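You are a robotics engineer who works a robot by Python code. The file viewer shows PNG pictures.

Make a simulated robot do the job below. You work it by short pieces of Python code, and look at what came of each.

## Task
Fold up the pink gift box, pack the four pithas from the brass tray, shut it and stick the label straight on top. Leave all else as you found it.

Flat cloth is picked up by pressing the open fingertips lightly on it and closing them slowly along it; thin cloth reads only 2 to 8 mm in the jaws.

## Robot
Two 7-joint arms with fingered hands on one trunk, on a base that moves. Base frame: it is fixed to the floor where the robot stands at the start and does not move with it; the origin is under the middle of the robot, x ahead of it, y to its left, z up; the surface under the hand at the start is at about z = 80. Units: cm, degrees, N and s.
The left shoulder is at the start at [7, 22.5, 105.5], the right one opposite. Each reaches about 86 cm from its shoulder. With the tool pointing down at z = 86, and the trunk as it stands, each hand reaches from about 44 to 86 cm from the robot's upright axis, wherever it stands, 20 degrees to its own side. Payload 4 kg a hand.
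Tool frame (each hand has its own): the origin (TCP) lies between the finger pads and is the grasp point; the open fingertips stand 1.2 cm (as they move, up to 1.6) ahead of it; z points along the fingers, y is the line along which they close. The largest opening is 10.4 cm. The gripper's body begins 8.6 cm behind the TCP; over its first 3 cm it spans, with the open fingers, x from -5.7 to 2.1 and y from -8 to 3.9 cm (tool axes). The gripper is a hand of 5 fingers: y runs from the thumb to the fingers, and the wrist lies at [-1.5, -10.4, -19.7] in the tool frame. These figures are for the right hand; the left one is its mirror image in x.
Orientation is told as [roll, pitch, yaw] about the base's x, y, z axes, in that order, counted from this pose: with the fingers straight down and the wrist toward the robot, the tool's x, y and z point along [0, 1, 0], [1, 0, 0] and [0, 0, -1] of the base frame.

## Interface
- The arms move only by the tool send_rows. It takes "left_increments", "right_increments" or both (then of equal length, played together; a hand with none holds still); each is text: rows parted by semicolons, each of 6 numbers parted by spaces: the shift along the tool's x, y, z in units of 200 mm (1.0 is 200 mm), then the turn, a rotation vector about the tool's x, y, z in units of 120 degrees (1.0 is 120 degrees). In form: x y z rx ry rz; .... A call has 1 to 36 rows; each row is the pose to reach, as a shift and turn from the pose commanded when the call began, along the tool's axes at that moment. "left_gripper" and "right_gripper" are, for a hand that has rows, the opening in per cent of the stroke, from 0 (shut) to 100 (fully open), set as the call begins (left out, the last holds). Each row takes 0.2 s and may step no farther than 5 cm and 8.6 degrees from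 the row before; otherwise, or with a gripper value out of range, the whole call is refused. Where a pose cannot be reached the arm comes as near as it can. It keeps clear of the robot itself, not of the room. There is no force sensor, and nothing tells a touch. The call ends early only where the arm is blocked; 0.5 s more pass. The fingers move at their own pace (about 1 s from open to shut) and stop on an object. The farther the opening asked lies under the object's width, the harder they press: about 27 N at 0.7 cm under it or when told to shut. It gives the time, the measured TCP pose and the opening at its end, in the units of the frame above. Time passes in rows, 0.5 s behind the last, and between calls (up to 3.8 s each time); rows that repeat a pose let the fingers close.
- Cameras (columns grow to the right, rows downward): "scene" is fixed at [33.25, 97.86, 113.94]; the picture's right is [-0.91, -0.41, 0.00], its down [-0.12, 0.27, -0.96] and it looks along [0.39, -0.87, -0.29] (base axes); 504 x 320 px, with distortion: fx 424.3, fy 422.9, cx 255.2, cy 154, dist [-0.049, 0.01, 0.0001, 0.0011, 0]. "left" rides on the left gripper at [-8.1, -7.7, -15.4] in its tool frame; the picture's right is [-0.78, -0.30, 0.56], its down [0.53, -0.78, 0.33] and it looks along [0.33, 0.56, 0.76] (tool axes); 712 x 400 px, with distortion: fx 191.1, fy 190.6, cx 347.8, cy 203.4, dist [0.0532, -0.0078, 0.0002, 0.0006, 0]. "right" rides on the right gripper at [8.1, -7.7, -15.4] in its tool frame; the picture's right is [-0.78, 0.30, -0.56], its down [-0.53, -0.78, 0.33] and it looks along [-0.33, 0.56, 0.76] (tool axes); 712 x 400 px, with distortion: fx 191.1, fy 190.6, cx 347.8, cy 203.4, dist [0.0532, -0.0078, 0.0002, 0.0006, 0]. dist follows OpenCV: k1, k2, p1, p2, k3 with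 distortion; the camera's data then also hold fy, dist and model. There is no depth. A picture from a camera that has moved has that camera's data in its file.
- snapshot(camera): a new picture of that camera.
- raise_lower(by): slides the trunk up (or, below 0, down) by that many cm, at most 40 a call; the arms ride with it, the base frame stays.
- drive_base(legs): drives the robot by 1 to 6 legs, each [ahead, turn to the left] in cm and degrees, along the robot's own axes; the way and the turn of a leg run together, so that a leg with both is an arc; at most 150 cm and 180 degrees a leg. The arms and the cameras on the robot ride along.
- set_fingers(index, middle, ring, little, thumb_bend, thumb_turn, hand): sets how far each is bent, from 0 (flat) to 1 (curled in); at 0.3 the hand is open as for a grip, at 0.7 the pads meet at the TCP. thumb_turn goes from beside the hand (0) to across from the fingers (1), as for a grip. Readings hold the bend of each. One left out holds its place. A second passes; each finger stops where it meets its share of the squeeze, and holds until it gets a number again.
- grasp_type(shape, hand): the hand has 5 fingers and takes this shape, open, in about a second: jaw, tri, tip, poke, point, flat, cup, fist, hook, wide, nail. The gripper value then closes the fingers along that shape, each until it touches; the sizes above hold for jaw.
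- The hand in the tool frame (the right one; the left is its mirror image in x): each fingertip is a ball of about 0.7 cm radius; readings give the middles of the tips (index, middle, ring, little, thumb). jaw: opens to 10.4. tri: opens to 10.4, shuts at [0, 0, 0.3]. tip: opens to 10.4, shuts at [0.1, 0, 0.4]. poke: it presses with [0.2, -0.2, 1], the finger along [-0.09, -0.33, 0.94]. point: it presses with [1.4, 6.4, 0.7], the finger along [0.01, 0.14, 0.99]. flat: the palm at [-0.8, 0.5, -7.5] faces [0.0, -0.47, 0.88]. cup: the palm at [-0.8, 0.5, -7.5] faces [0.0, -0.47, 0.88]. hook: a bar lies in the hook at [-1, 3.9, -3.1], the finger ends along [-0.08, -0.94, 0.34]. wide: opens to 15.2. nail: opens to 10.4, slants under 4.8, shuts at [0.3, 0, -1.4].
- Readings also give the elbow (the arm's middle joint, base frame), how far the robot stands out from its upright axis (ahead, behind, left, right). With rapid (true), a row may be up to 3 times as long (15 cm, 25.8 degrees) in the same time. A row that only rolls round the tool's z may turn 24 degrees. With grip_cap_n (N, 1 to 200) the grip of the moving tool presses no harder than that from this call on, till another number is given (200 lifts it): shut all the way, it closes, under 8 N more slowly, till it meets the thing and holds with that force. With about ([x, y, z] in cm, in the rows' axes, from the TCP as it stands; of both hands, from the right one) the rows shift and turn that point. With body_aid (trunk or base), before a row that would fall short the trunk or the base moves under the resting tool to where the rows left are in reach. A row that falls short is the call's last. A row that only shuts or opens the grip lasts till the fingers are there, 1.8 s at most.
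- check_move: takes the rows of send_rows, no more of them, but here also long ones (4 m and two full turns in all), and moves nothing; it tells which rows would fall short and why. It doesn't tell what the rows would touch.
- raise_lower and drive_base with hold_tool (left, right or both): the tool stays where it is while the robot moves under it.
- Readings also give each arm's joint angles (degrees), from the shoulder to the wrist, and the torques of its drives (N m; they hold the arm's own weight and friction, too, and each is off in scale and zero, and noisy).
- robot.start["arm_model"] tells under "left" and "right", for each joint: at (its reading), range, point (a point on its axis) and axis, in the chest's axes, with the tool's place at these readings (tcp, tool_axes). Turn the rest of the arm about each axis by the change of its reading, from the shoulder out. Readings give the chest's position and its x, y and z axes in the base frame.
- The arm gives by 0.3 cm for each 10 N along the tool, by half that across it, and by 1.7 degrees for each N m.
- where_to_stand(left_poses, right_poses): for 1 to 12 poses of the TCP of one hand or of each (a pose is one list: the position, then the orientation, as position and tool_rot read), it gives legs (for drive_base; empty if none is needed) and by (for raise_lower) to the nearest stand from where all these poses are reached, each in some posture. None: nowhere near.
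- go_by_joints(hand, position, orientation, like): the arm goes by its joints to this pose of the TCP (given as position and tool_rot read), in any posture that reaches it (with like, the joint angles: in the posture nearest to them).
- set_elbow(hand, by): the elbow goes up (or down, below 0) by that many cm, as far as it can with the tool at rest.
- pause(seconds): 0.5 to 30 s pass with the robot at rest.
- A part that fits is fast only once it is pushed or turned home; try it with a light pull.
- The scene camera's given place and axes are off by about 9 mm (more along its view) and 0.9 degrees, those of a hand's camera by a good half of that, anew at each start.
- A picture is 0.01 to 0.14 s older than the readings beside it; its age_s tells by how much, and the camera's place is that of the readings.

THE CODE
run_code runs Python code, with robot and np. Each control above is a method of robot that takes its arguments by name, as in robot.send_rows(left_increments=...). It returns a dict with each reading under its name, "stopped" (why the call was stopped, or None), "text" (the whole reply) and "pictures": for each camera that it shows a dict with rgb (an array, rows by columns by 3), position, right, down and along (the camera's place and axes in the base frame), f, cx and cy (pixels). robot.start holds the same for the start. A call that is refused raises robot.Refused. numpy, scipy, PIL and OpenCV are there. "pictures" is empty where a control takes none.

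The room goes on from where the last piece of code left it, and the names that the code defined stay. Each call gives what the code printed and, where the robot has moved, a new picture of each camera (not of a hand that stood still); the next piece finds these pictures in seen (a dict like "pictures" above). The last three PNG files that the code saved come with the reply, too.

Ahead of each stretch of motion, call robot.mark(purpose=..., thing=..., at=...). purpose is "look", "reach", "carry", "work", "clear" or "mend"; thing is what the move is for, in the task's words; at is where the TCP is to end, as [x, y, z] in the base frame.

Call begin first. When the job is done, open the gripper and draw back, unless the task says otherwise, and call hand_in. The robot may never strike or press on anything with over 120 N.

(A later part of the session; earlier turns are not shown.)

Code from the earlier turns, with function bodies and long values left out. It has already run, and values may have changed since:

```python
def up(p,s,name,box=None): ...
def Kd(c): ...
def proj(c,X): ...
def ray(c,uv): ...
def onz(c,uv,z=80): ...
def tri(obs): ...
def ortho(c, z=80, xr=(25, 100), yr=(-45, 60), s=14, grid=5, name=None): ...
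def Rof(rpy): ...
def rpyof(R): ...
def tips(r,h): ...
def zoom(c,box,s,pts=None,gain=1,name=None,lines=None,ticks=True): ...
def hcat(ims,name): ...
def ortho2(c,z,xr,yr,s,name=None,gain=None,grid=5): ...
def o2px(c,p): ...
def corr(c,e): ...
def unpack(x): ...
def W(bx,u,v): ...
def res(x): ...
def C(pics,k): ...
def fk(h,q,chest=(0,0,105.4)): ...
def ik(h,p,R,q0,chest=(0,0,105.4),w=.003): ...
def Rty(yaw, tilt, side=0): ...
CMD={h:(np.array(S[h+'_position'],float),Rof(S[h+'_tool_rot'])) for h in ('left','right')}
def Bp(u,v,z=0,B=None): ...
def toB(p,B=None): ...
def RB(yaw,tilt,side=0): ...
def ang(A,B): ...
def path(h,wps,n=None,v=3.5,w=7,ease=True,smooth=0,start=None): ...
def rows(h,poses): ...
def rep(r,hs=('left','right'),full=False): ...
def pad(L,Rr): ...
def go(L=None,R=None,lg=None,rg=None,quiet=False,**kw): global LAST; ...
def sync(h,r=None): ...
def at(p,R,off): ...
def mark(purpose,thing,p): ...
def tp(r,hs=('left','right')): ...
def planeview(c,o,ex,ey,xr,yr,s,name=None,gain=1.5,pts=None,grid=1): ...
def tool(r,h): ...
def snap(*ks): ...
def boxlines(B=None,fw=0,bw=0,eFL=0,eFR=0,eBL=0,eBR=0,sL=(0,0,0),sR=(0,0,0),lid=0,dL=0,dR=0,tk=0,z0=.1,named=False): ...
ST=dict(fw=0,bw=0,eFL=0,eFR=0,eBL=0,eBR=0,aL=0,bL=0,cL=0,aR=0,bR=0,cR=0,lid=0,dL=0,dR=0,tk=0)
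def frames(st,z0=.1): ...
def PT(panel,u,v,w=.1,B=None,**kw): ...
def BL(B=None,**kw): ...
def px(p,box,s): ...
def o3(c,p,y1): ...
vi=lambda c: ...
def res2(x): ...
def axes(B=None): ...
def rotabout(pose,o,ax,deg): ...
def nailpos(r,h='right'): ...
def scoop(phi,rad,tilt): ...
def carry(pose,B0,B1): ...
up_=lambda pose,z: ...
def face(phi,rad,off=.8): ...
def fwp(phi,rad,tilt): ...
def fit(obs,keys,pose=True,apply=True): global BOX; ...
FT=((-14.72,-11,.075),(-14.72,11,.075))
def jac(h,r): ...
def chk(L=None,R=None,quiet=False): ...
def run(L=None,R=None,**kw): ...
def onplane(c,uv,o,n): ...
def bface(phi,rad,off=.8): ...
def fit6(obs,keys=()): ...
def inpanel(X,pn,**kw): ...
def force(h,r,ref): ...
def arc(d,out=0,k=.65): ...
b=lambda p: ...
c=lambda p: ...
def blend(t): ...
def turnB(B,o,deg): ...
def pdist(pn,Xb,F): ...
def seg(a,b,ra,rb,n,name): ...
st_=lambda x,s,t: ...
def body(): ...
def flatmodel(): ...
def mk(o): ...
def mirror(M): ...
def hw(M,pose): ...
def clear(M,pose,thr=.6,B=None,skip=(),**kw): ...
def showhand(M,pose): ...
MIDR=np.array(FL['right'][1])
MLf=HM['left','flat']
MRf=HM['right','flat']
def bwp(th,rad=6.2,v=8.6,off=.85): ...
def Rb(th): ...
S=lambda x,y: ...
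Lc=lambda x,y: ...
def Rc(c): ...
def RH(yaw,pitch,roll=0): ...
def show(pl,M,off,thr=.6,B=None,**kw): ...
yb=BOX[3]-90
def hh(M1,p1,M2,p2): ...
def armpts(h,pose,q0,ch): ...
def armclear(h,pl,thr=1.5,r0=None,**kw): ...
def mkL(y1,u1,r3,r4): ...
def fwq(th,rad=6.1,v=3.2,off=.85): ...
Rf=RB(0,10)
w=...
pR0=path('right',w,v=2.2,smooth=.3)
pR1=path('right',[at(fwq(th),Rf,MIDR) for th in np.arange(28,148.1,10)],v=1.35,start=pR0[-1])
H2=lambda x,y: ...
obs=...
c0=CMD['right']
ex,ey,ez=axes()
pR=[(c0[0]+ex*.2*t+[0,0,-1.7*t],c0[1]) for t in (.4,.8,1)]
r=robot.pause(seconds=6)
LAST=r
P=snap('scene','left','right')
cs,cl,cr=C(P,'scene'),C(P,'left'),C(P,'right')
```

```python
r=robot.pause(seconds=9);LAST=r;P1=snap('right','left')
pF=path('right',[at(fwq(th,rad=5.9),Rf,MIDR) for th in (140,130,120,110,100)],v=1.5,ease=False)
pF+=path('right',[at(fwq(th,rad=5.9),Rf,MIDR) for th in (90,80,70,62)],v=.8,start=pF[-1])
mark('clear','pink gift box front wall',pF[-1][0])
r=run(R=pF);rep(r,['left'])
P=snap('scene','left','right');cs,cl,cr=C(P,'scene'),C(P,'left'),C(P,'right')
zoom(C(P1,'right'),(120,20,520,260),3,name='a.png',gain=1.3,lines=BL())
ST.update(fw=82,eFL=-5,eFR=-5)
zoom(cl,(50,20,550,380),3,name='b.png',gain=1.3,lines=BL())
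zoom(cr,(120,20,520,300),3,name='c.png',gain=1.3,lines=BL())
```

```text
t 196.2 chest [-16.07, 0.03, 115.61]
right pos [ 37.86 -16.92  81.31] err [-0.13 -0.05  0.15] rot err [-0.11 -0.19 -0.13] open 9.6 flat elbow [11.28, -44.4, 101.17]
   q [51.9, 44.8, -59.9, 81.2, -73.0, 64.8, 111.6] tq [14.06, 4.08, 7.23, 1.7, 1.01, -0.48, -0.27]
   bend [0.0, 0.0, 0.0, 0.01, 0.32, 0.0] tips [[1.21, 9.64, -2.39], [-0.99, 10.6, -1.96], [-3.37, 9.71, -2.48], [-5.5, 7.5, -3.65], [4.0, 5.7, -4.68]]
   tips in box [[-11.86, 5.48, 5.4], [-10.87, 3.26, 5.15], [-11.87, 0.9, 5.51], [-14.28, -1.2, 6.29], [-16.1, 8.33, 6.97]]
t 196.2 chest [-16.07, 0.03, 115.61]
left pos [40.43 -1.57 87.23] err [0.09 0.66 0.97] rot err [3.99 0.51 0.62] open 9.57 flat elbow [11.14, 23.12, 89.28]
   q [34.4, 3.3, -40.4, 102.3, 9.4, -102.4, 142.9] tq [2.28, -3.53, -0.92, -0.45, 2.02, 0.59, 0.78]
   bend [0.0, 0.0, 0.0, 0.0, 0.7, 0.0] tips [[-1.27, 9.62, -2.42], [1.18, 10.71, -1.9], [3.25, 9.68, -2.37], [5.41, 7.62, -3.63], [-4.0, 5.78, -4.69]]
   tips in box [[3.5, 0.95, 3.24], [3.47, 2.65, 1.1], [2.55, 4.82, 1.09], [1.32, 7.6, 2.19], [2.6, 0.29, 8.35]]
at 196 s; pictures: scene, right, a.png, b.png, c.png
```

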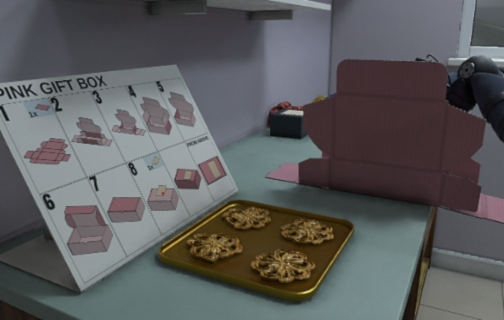

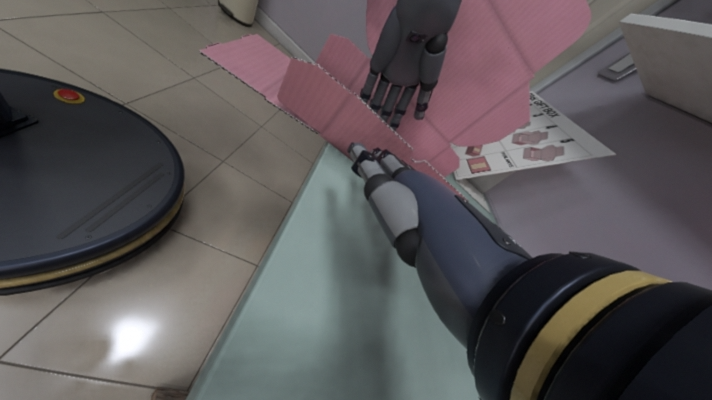

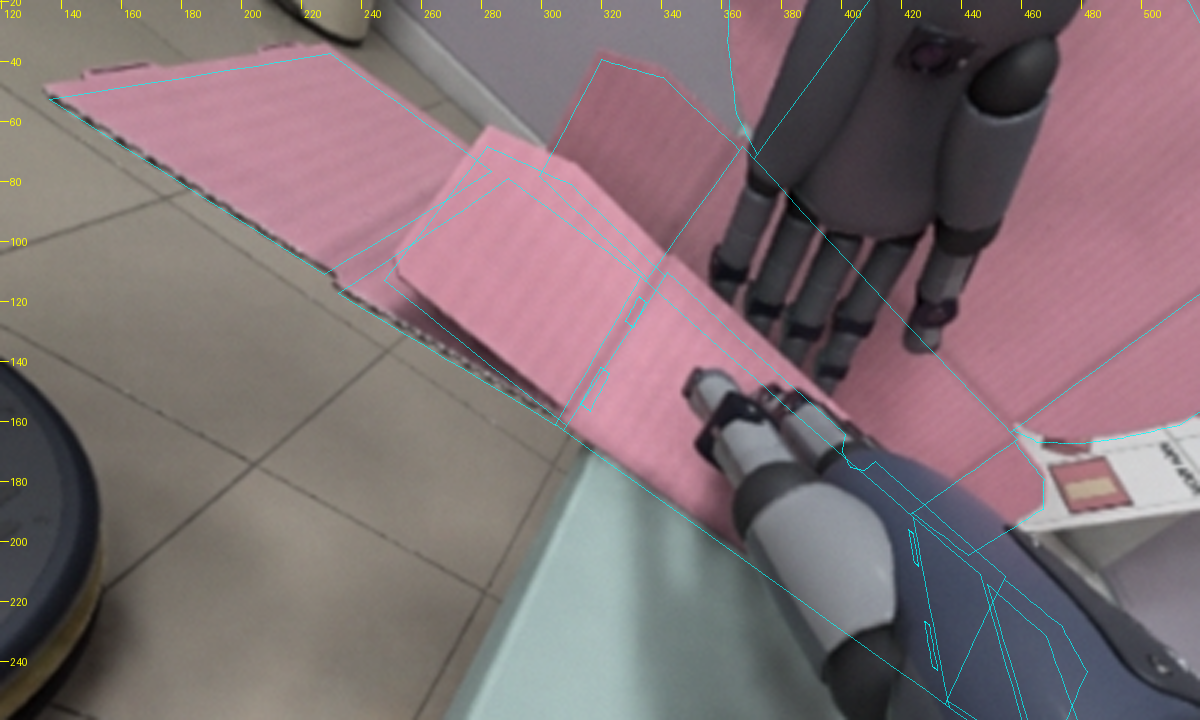

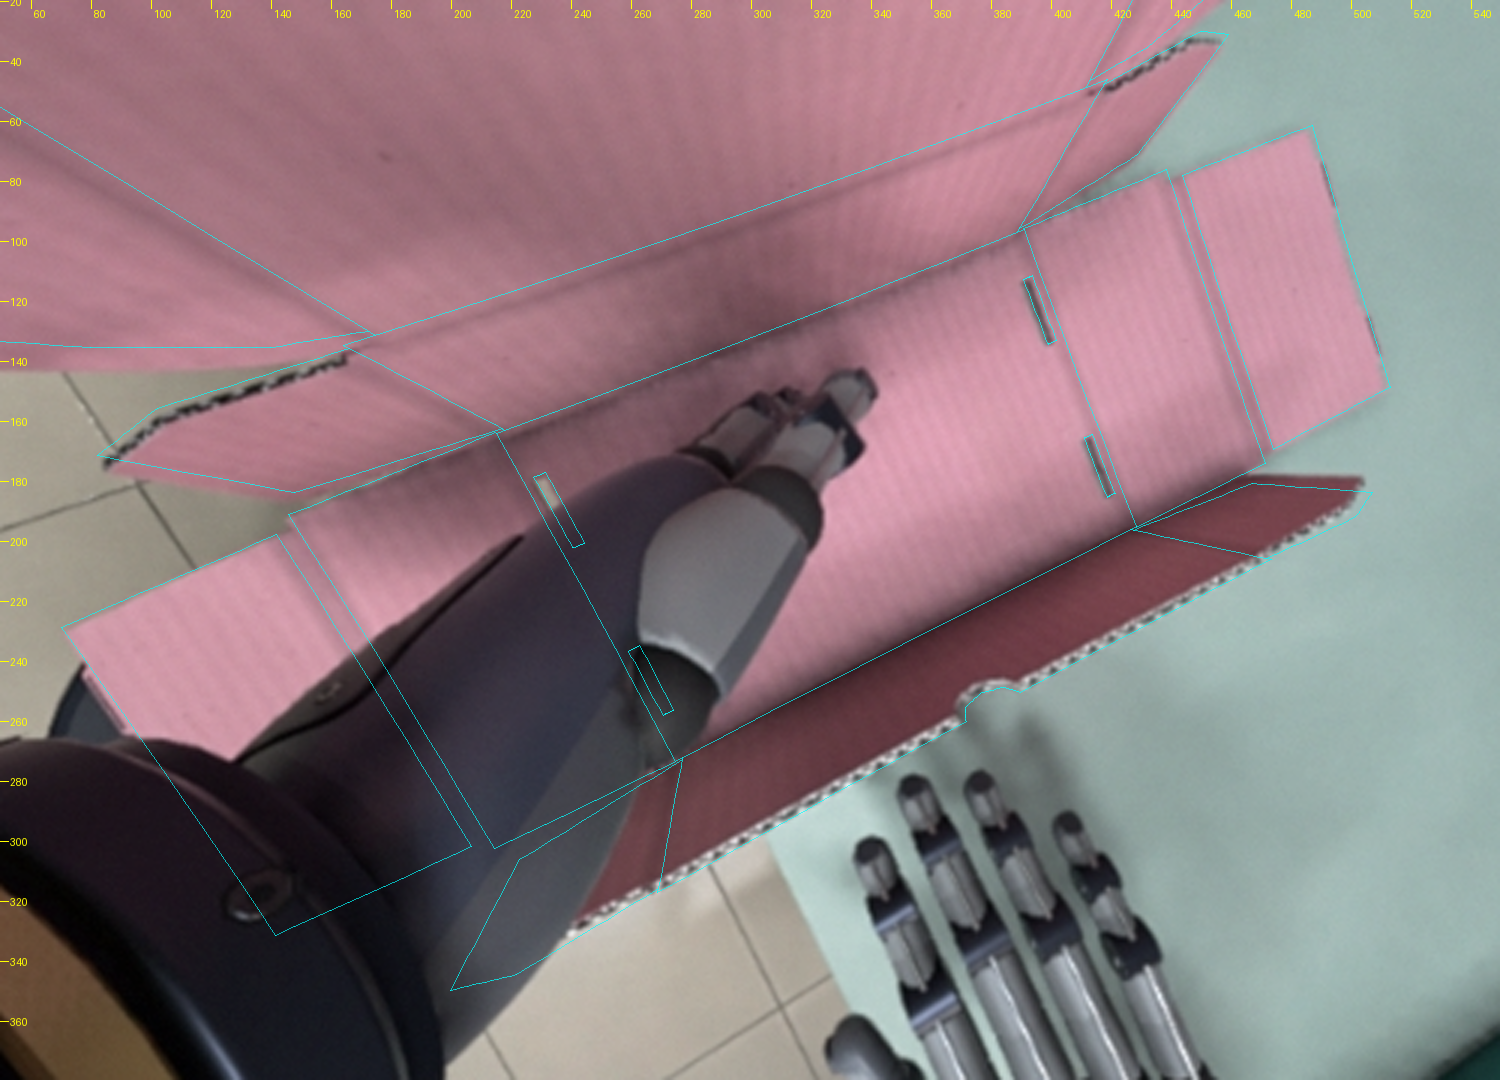

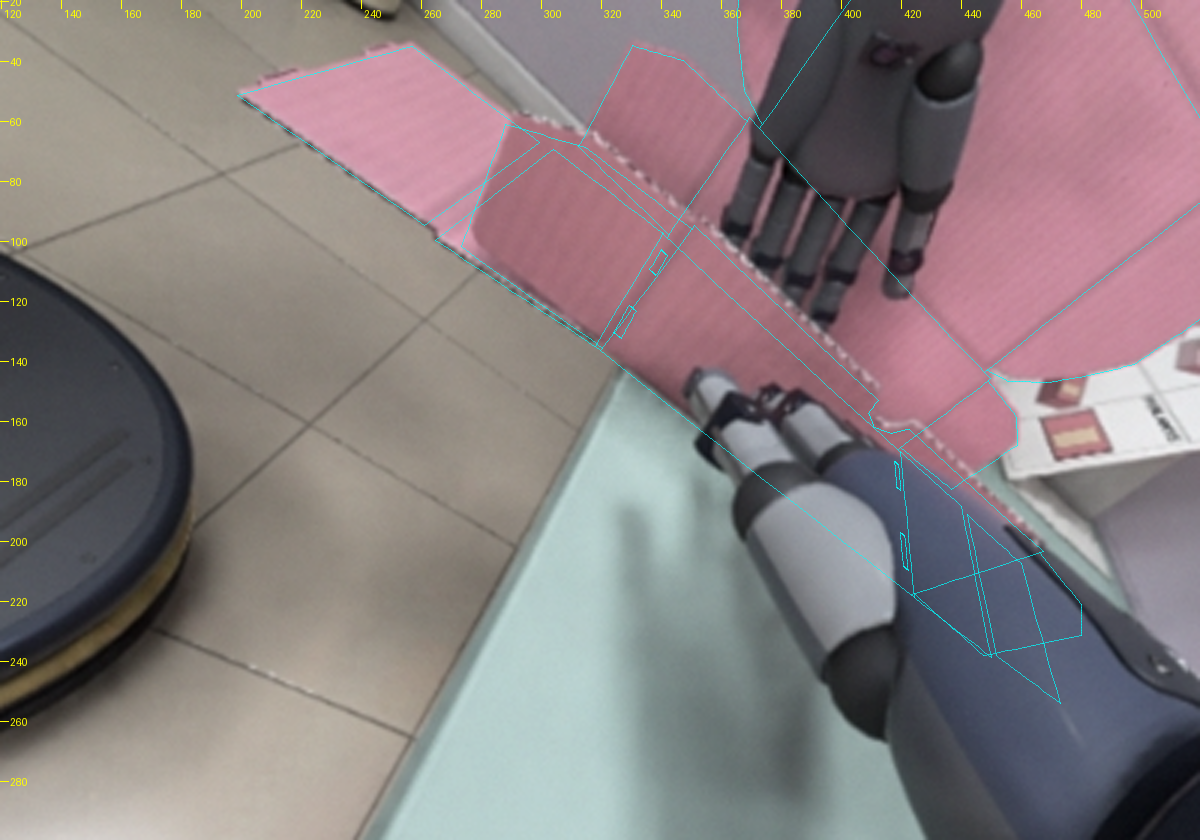

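```python
JT=lambda op:np.interp(op,[0,45,100],[0,1,2])
def jawtips(op):
    # right hand; op in per cent
    T0=np.array([[0.6,0.7,0.4],[-1.1,0.7,0.4],[-2.7,0.8,0],[-4.2,1,-1.2],[0,-0.8,0.3]]);T1=np.array([[0.6,5.9,0.3],[-1.1,5.9,0.4],[-2.8,6,0],[-4.3,5.7,-1.9],[0,-6,0.2]])
    return T0+(T1-T0)*op/100
def jawmodel(h,op):
    o=[(n,-x,y,z,r) for n,x,y,z,r in body()];T=jawtips(op)
    for nm,t,x in zip(('idx','mid','ring','lit'),T[:4],(0.9,-1.0,-2.8,-4.5)):
        m=np.array([x,2.9,-7.8]);d=t-m;nrm=np.array([0,d[2],-d[1]]);nrm/=np.linalg.norm(nrm);pip=m+d*.5+nrm*1.6
        o+=seg(t,pip,.7,.9,6,nm)+seg(pip,m,.95,1.1,5,nm+'2')
    t=T[4];b=np.array([0,-3.4,-10.3]);d=t-b;nrm=np.array([0,-d[2],d[1]]);nrm/=np.linalg.norm(nrm);m=b+d*.45+nrm*1.1
    o+=seg(t,m,.7,1.1,7,'th')+seg(m,b,1.3,1.9,5,'th2')
    M=mk(o);return M if h=='right' else mirror(M)
def JP(h,op,i): return jawtips(op)[i]*([1,1,1] if h=='right' else [-1,1,1])
def Rzy(z,y):
    z=np.array(z,float);z/=np.linalg.norm(z);y=np.array(y,float);y-=z*(y@z);y/=np.linalg.norm(y);return np.c_[np.cross(y,z),y,z]
def Rside(psi,p,sy):
    """tool z heads to world yaw psi, pitched down p; tool y to the left (sy=1) or right (-1)"""
    a,b=np.radians([psi,p]);return Rzy([np.cos(a)*np.cos(b),np.sin(a)*np.cos(b),-np.sin(b)],[-sy*np.sin(a),sy*np.cos(a),0])
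def earp(pn,beta,L,h,off=.8,**kw):
    su=-1 if pn[1]=='F' else 1;sv=1 if pn[2]=='L' else -1
    return PT(pn,su*(7.25+h),sv*(11.28+L),.075-off,**{pn:beta},**kw)
Re=Rside(yb+15,42,1);J100=jawmodel('right',100);Lh=tool(LAST,'left')
for b_,L_ in ((0,6),(25,5.9),(50,5.6),(75,5.2),(95,4.8),(110,4.5)):
    p=at(earp('eFL',b_,L_,2.6,off=.8),Re,JP('right',100,0));print(b_,np.round(toB(p[0]),1),clear(J100,p,.5,eFL=b_),hh(J100,p,MLf,Lh))
for op in (25,30,35):
    p=at(earp('eFL',143,3.9,2.8),Re,JP('right',op,0));print(op,np.round(toB(p[0]),1),clear(jawmodel('right',op),p,.5,eFL=143),np.round(toB(p[0]+p[1]@JP('right',op,4)),1))
```

```text
0 [-14.1  15.6   3.2] {'lit-eFL+': -0.5, 'idx-eFL-': 0.0, 'ring-eFL-': -0.8, 'mid-eFL-': -0.4} (8.1, np.str_('lit'), np.str_('palm'))
25 [-11.6  15.3   3.6] {'lit-eFL+': 0.1, 'idx-eFL-': 0.0, 'ring-eFL+': -0.6, 'mid-eFL+': -0.7} (5.9, np.str_('lit'), np.str_('palm'))
50 [-9.6 13.9  3.8] {'lit-eFL+': 0.5, 'idx-eFL-': 0.0, 'ring-eFL+': -0.6, 'mid-eFL-': -0.6} (3.6, np.str_('lit'), np.str_('palm'))
75 [-8.5 11.8  4. ] {'idx-eFL-': 0.0, 'ring-eFL+': -0.8, 'mid-eFL-': -0.6} (1.5, np.str_('lit'), np.str_('palm'))
95 [-8.5 10.   4. ] {'lit-eFL+': 0.5, 'idx-eFL-': 0.0, 'ring-eFL-': -0.7, 'mid-eFL-': -0.5} (1.0, np.str_('lit'), np.str_('palm'))
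110 [-8.8  8.9  3.9] {'lit-eFL+': 0.4, 'idx-eFL-': 0.0, 'ring-eFL+': -0.7, 'mid-eFL+': -0.6} (1.1, np.str_('lit2'), np.str_('palm'))
25 [-6.6  8.   4. ] {'th-fw-': -0.0, 'lit-eFL-': 0.5, 'idx-eFL-': 0.0, 'ring-eFL-': -0.3, 'mid-eFL-': -0.3} [-8.6  7.3  3.8]
30 [-6.8  8.   4. ] {'th-fw-': 0.5, 'lit-eFL-': 0.5, 'idx-eFL-': 0.0, 'ring-eFL-': -0.3, 'mid-eFL-': -0.3} [-9.1  7.2  3.8]
35 [-7.1  7.9  4. ] {'lit-eFL-': 0.5, 'idx-eFL-': 0.0, 'ring-eFL-': -0.3, 'mid-eFL-': -0.3} [-9.6  7.1  3.8]
at 196 s; pictures: none, as the robot has not moved
```

```python
ST.update(fw=83,eFL=-2,eFR=0)
Re=Rside(yb+15,42,1);J60=jawmodel('right',60)
arcE=[at(earp('eFL',b_,L_,4.8,fw=fw_),Re,JP('right',60,2)) for b_,L_,fw_ in ((0,5.3,83),(20,5.3,86),(40,5.3,88),(60,5.3,88),(80,5.3,87),(97,5.3,86),(112,5.3,85))]
for p,b_,fw_ in zip(arcE,(0,20,40,60,80,97,112),(83,86,88,88,87,86,85)): print(b_,np.round(toB(p[0]),1),clear(J60,p,.5,eFL=b_,fw=fw_),hh(J60,p,MLf,Lh))
pin=at(Bp(-8.35,7.0,3.8),Re,JP('right',26,4));print(np.round(toB(pin[0]),1),clear(jawmodel('right',26),pin,.5,eFL=141,fw=86))
pre=(Bp(-21.5,15,5),Re)
pR=path('right',[pre]);print(chk(R=pR+path('right',arcE+[pin],start=pre,v=1.5)));print([clear(MRf,p,1) for p in pR])
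```

```text
0 [-12.9  17.4   2.7] {'lit-eFL-': -0.0, 'ring-eFL-': -0.3, 'mid-eFL-': 0.3} (9.4, np.str_('lit'), np.str_('palm'))
20 [-10.8  17.4   2.9] {'lit-eFL-': 0.1, 'ring-eFL-': 0.0} (7.8, np.str_('lit'), np.str_('palm'))
40 [-8.9 16.7  2.9] {'lit-eFL-': 0.2, 'ring-eFL-': 0.0} (6.2, np.str_('lit'), np.str_('palm'))
60 [-7.5 15.5  3. ] {'lit-eFL-': 0.2, 'ring-eFL-': 0.0} (4.4, np.str_('lit'), np.str_('palm'))
80 [-6.7 13.8  3.1] {'lit-eFL-': 0.2, 'ring-eFL-': 0.0} (2.8, np.str_('lit'), np.str_('palm'))
97 [-6.5 12.3  3.2] {'lit-eFL-': 0.2, 'ring-eFL-': 0.0} (1.7, np.str_('lit'), np.str_('palm'))
112 [-6.7 10.9  3.3] {'lit-eFL-': 0.2, 'ring-eFL-': 0.0} (1.0, np.str_('lit2'), np.str_('palm'))
[-6.3  7.7  4. ] {'th-fw-': 0.0, 'idx-eFL-': -0.2, 'ring-eFL+': -0.8, 'mid-eFL-': -0.6}
27 rows: every row is in reach
True
[{}, {}, {}, {}, {}, {}, {}, {}, {}]
at 196 s; pictures: scene
```

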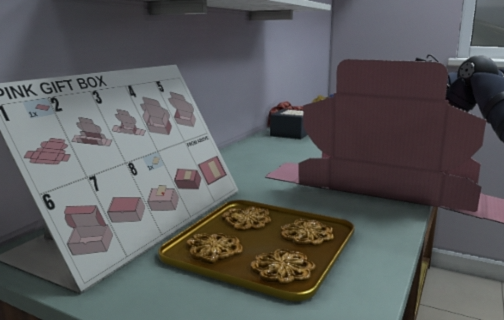

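```python
mark('reach','pink gift box ear (front left)',pre[0])
r=run(R=pR,quiet=True)
r=robot.grasp_type(shape='jaw',hand='right');LAST=r;rep(r,['right'])
P=snap('scene','left','right');cs,cl,cr=C(P,'scene'),C(P,'left'),C(P,'right')
Rh=tool(LAST,'right')
zoom(cl,(100,150,450,400),4,name='b.png',gain=1.5,lines=BL(),pts=showhand(J100,Rh))
zoom(cr,(100,0,612,400),2,name='c.png',gain=1.4,lines=BL(),pts=showhand(J100,Rh))
```

```text
t 199.4 chest [-16.07, 0.03, 115.61]
right pos [ 27.05 -17.05  85.07] err [-0.18  0.03  0.15] rot err [-0.12  0.08 -0.  ] open 9.75 jaw elbow [-2.58, -53.43, 106.62]
   q [28.4, 73.8, -58.3, 130.0, -112.9, 21.1, 110.4] tq [7.41, 8.89, 6.11, 2.9, 0.25, -1.35, -0.14]
   bend [0.3, 0.27, 0.26, 0.27, 0.32, 0.9] tips [[0.58, 6.1, 0.29], [-1.07, 6.44, 0.39], [-2.71, 6.41, -0.09], [-4.42, 5.87, -1.95], [0.85, -5.32, 0.42]]
   tips in box [[-15.61, 16.86, 4.51], [-14.99, 15.8, 5.67], [-14.83, 15.07, 7.21], [-15.41, 15.17, 9.73], [-26.7, 14.11, 4.25]]
at 200 s; pictures: scene, right, b.png, c.png
```

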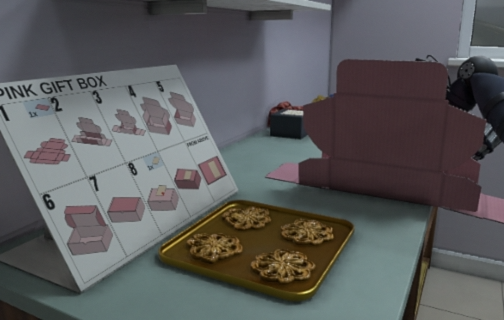

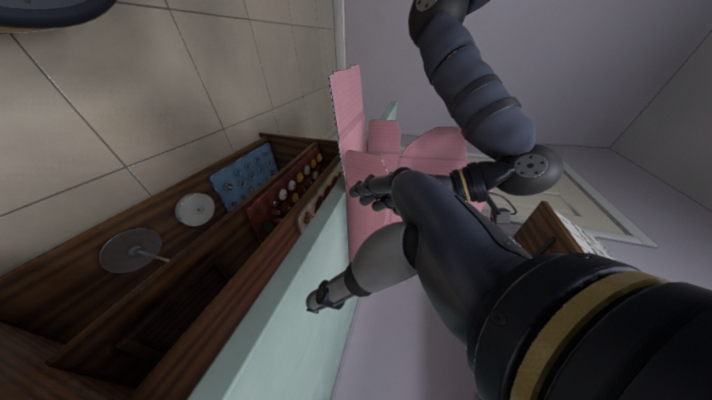

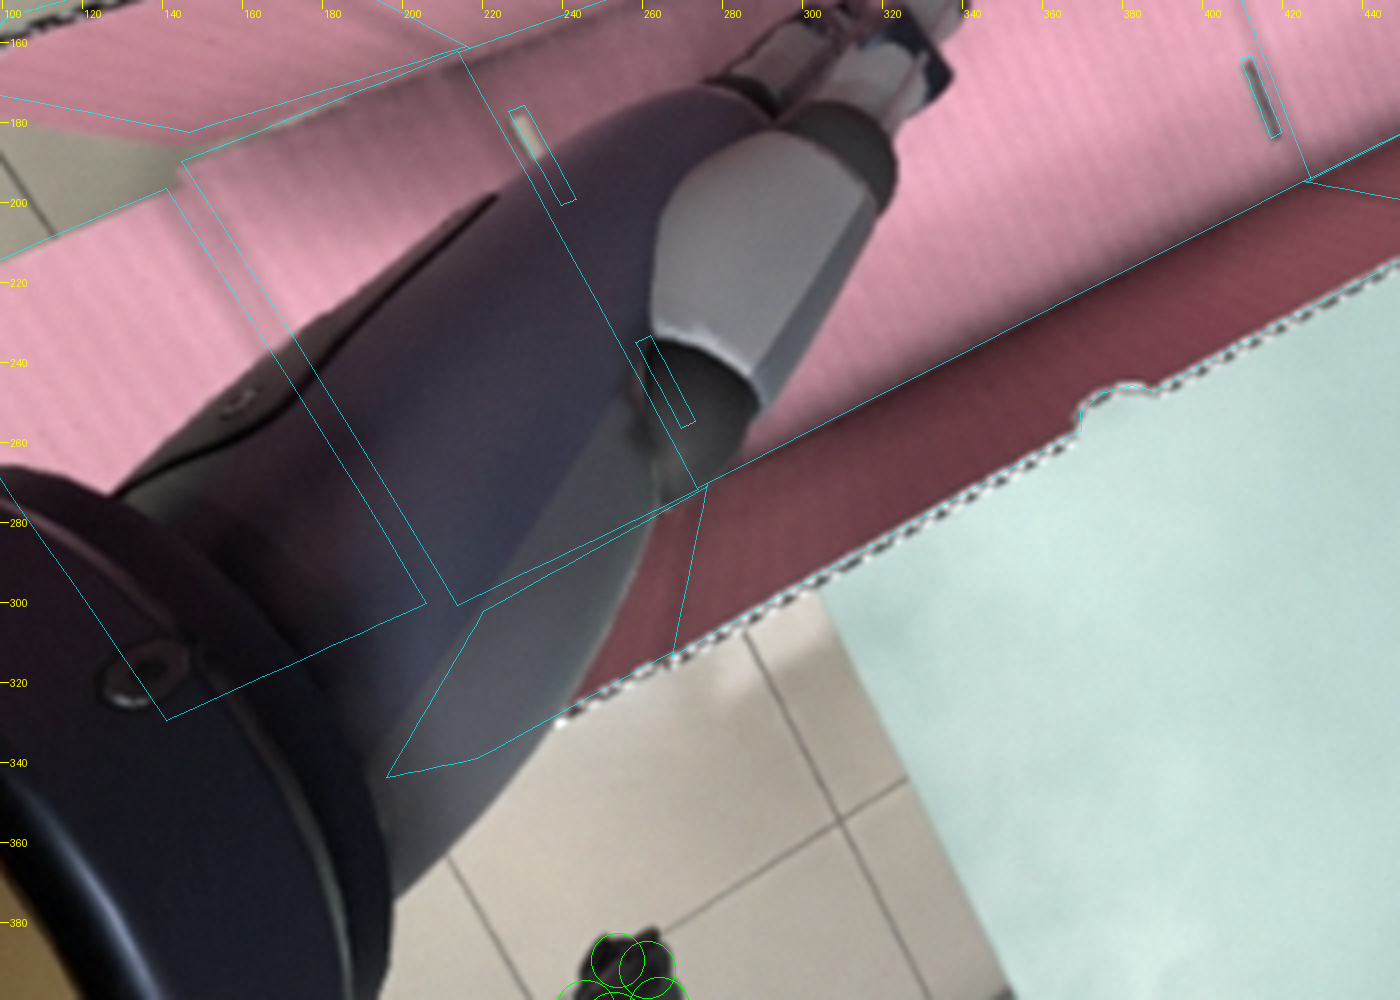

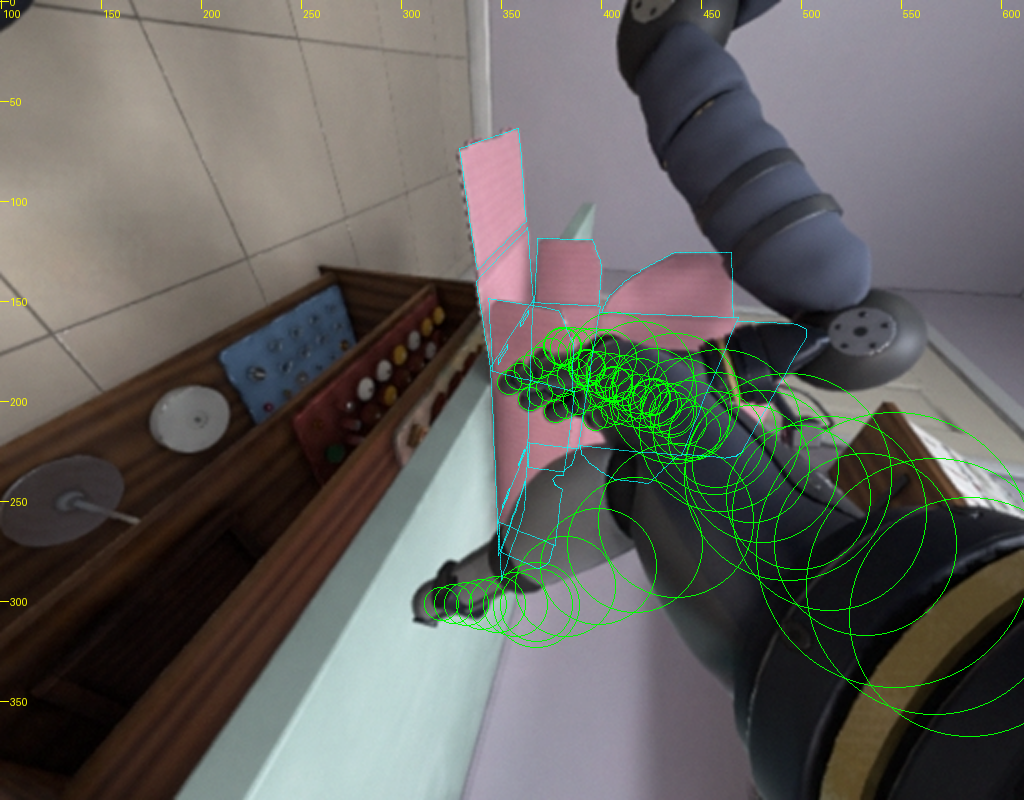

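```python
def jawmodel(h,op):
    o=[(n,-x,y,z,r) for n,x,y,z,r in body()];T=jawtips(op)
    for nm,t,x in zip(('idx','mid','ring','lit'),T[:4],(0.9,-1.0,-2.8,-4.5)):
        m=np.array([x,2.9,-7.8]);d=t-m;nrm=np.array([0,d[2],-d[1]]);nrm/=np.linalg.norm(nrm);pip=m+d*.5+nrm*1.4
        o+=seg(t,pip,.7,.9,6,nm)+seg(pip,m,.95,1.1,5,nm+'2')
    t=T[4];b=np.array([0.4,-1.6,-8.3]);d=t-b;nrm=np.array([0,-d[2],d[1]]);nrm/=np.linalg.norm(nrm);m=b+d*.5+nrm*.5
    o+=seg(t,m,.7,1.0,7,'th')+seg(m,b,1.2,1.6,5,'th2')
    M=mk(o);return M if h=='right' else mirror(M)
J100=jawmodel('right',100);J60=jawmodel('right',60)
OP=33
pin=at(Bp(-8.35,7.3,3.6),Re,JP('right',OP,4))
for b_ in (138,142,146):print(b_,clear(jawmodel('right',OP),pin,.5,eFL=b_,fw=86))
a0=(arcE[0][0]-axes()[0]*1.2,Re)
pR=path('right',[a0],v=2.5,ease=False)+path('right',arcE,start=a0,v=1.5,ease=False)
mark('work','pink gift box ear (front left, fold in)',pin[0])
r=run(R=pR,rg=60)
P0=snap('left','right')
r=run(R=path('right',[pin],n=4),rg=OP)
P=snap('scene','left','right');cs,cl,cr=C(P,'scene'),C(P,'left'),C(P,'right')
ST.update(eFL=142,fw=86)
hcat([zoom(C(P0,'left'),(150,130,400,350),3,gain=1.5,lines=BL(eFL=112)),zoom(cl,(150,130,400,350),3,gain=1.5,lines=BL())],'b.png')
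zoom(cr,(200,0,560,330),3,name='c.png',gain=1.4,lines=BL())
```

```text
138 {'th2-fw-': 0.1, 'th-fw-': 0.1, 'th2-eFL+': 0.1, 'idx-eFL-': 0.4, 'ring-eFL-': -0.3, 'mid-eFL-': -0.1}
142 {'th2-fw-': 0.1, 'th-fw-': 0.1, 'th2-eFL+': 0.1, 'ring-eFL-': 0.1, 'mid-eFL-': 0.3}
146 {'th2-fw-': 0.1, 'th-fw-': 0.1, 'th2-eFL+': 0.1}
t 202.7 chest [-16.05, -0.03, 115.5]
right pos [31.71 -2.25 83.3 ] err [-0.17  0.21  0.09] rot err [-0.2  -0.04  0.1 ] open 6.22 jaw elbow [5.81, -42.47, 93.49]
   q [31.0, 39.7, -57.3, 120.3, -139.4, 42.9, 126.8] tq [9.5, 3.79, 6.1, 3.82, -0.06, -1.56, -0.14]
   bend [0.46, 0.46, 0.45, 0.46, 0.46, 1.0] tips [[0.63, 3.83, 0.42], [-1.02, 3.77, 0.38], [-2.8, 4.04, 0.05], [-4.3, 4.02, -1.18], [0.01, -3.92, 0.33]]
   tips in box [[-2.84, 12.11, 2.62], [-2.63, 11.06, 3.87], [-2.12, 10.21, 5.41], [-2.11, 10.12, 7.35], [-10.26, 9.84, 3.17]]
t 204.0 chest [-16.07, -0.06, 115.5]
right pos [34.31 -1.86 83.68] err [-0.35 -0.06 -0.02] rot err [-0.45 -0.3   0.3 ] open 3.47 jaw elbow [7.29, -41.17, 93.53]
   q [34.4, 37.6, -57.3, 115.7, -135.3, 42.8, 123.6] tq [12.74, 1.25, 8.25, 3.42, -0.3, -2.45, 0.0]
   bend [0.61, 0.57, 0.47, 0.56, 0.58, 1.0] tips [[0.62, 1.98, 0.32], [-1.11, 2.46, 0.4], [-2.71, 3.81, -0.1], [-4.26, 2.76, -1.24], [0.19, -2.12, 0.19]]
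   tips in box [[-4.17, 9.14, 3.07], [-3.39, 8.09, 4.3], [-1.9, 7.76, 5.81], [-2.85, 7.32, 7.74], [-8.09, 7.92, 3.51]]
at 204 s; pictures: scene, right, b.png, c.png
```

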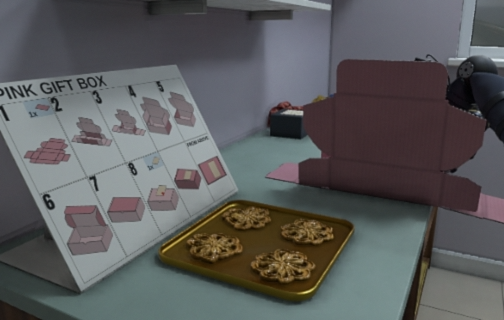

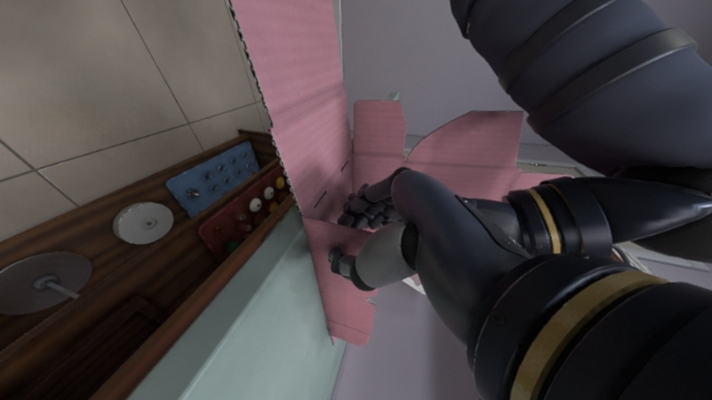

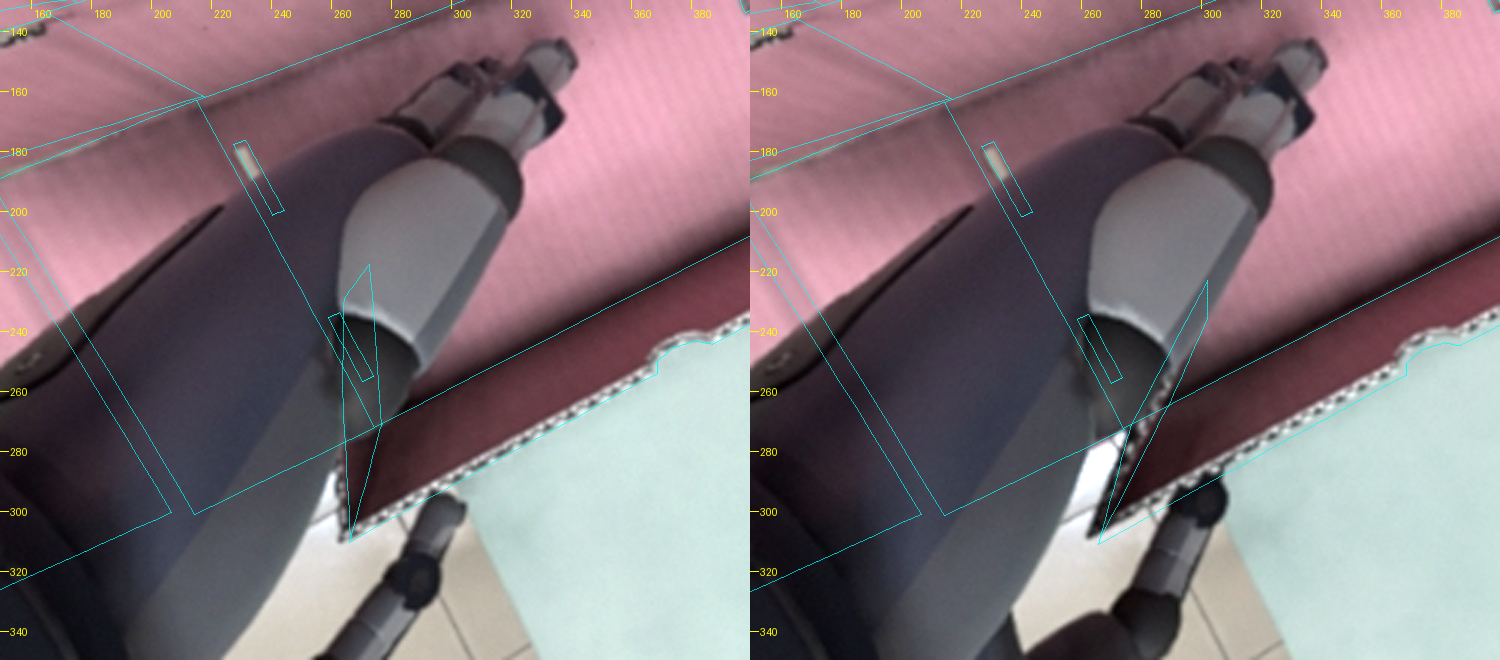

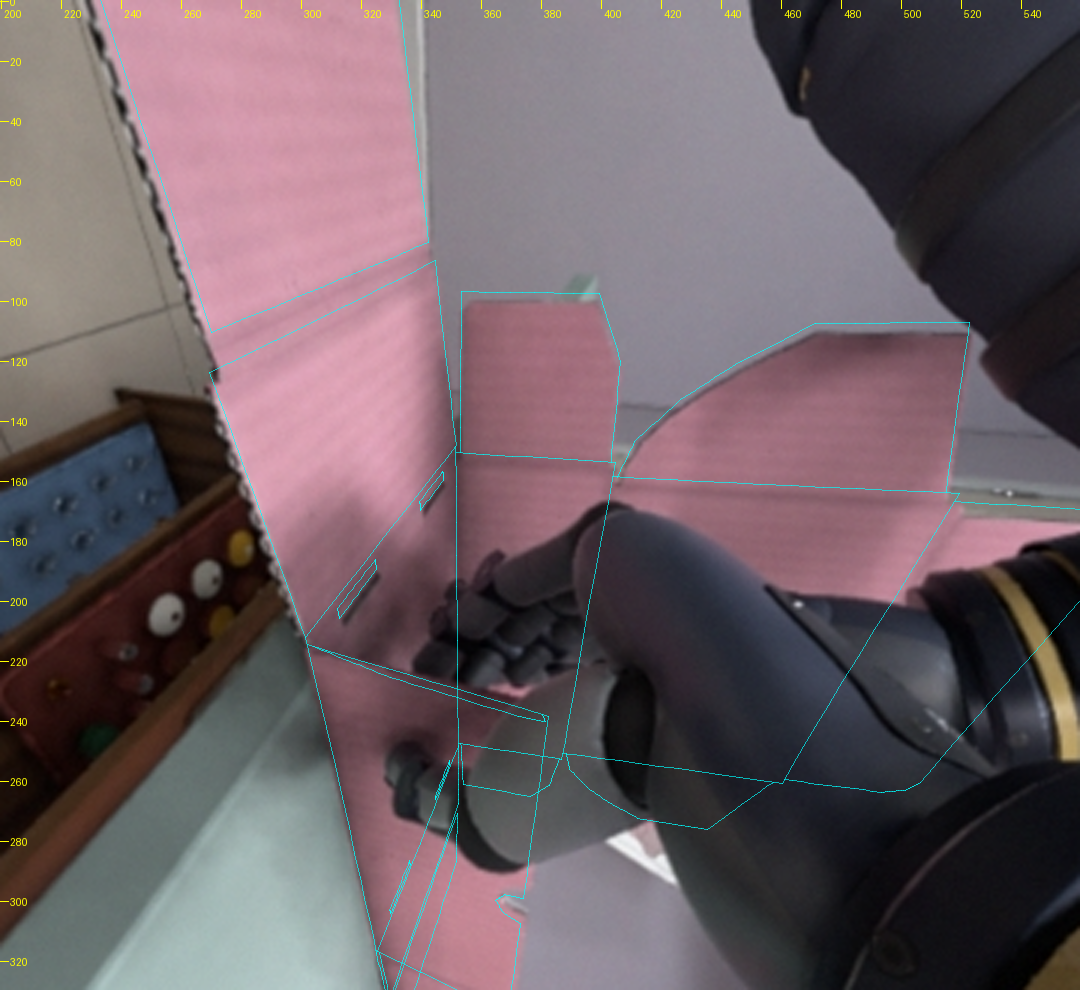

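```python
r=robot.pause(seconds=6);LAST=r;P0=snap('left','right')
ex,ey,ez=axes()
w=[(arcE[-1][0]+ez*.5,Re),(Bp(-7.2,13.6,5),Re),(Bp(-9,14.5,10.5),Rside(yb+10,55,1))]
pR=path('right',w,v=2.0,smooth=.5)
print([hh(J60,p,MLf,Lh) for p in pR])
mark('clear','pink gift box ear (front left)',pR[-1][0])
r=run(R=pR,rg=60)
P=snap('scene','left','right');cs,cl,cr=C(P,'scene'),C(P,'left'),C(P,'right')
ST.update(eFL=75,fw=83)
hcat([zoom(C(P0,'left'),(150,130,400,350),3,gain=1.5,lines=BL(eFL=135,fw=88)),zoom(cl,(150,130,400,350),3,gain=1.5,lines=BL())],'b.png')
zoom(cr,(150,0,510,330),3,name='c.png',gain=1.4,lines=BL())
```

```text
[(-0.4, np.str_('lit2'), np.str_('palm')), (0.7, np.str_('lit2'), np.str_('palm')), (1.6, np.str_('lit'), np.str_('palm')), (2.1, np.str_('lit'), np.str_('palm')), (1.7, np.str_('lit2'), np.str_('palm')), (1.1, np.str_('lit2'), np.str_('palm')), (0.9, np.str_('lit2'), np.str_('palm')), (0.9, np.str_('lit2'), np.str_('palm'))]
t 212.4 chest [-16.21, -0.07, 115.67]
right pos [27.89 -4.48 90.55] err [-0.28  0.12  0.13] rot err [-0.28 -0.14  0.5 ] open 6.52 jaw elbow [8.56, -43.07, 96.18]
   q [39.2, 41.0, -50.7, 131.1, -127.2, 64.8, 141.5] tq [10.51, 3.31, 5.43, 2.48, -0.09, -1.25, -0.12]
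   bend [0.46, 0.46, 0.46, 0.46, 0.44, 0.99] tips [[0.6, 3.82, 0.41], [-1.01, 3.84, 0.36], [-2.7, 3.9, 0.05], [-4.27, 4.0, -1.2], [-0.01, -3.91, 0.38]]
   tips in box [[-5.17, 15.69, 9.93], [-4.92, 14.43, 10.9], [-4.65, 13.25, 12.12], [-4.45, 12.71, 14.05], [-12.7, 13.9, 10.35]]
at 212 s; pictures: scene, right, b.png, c.png
```

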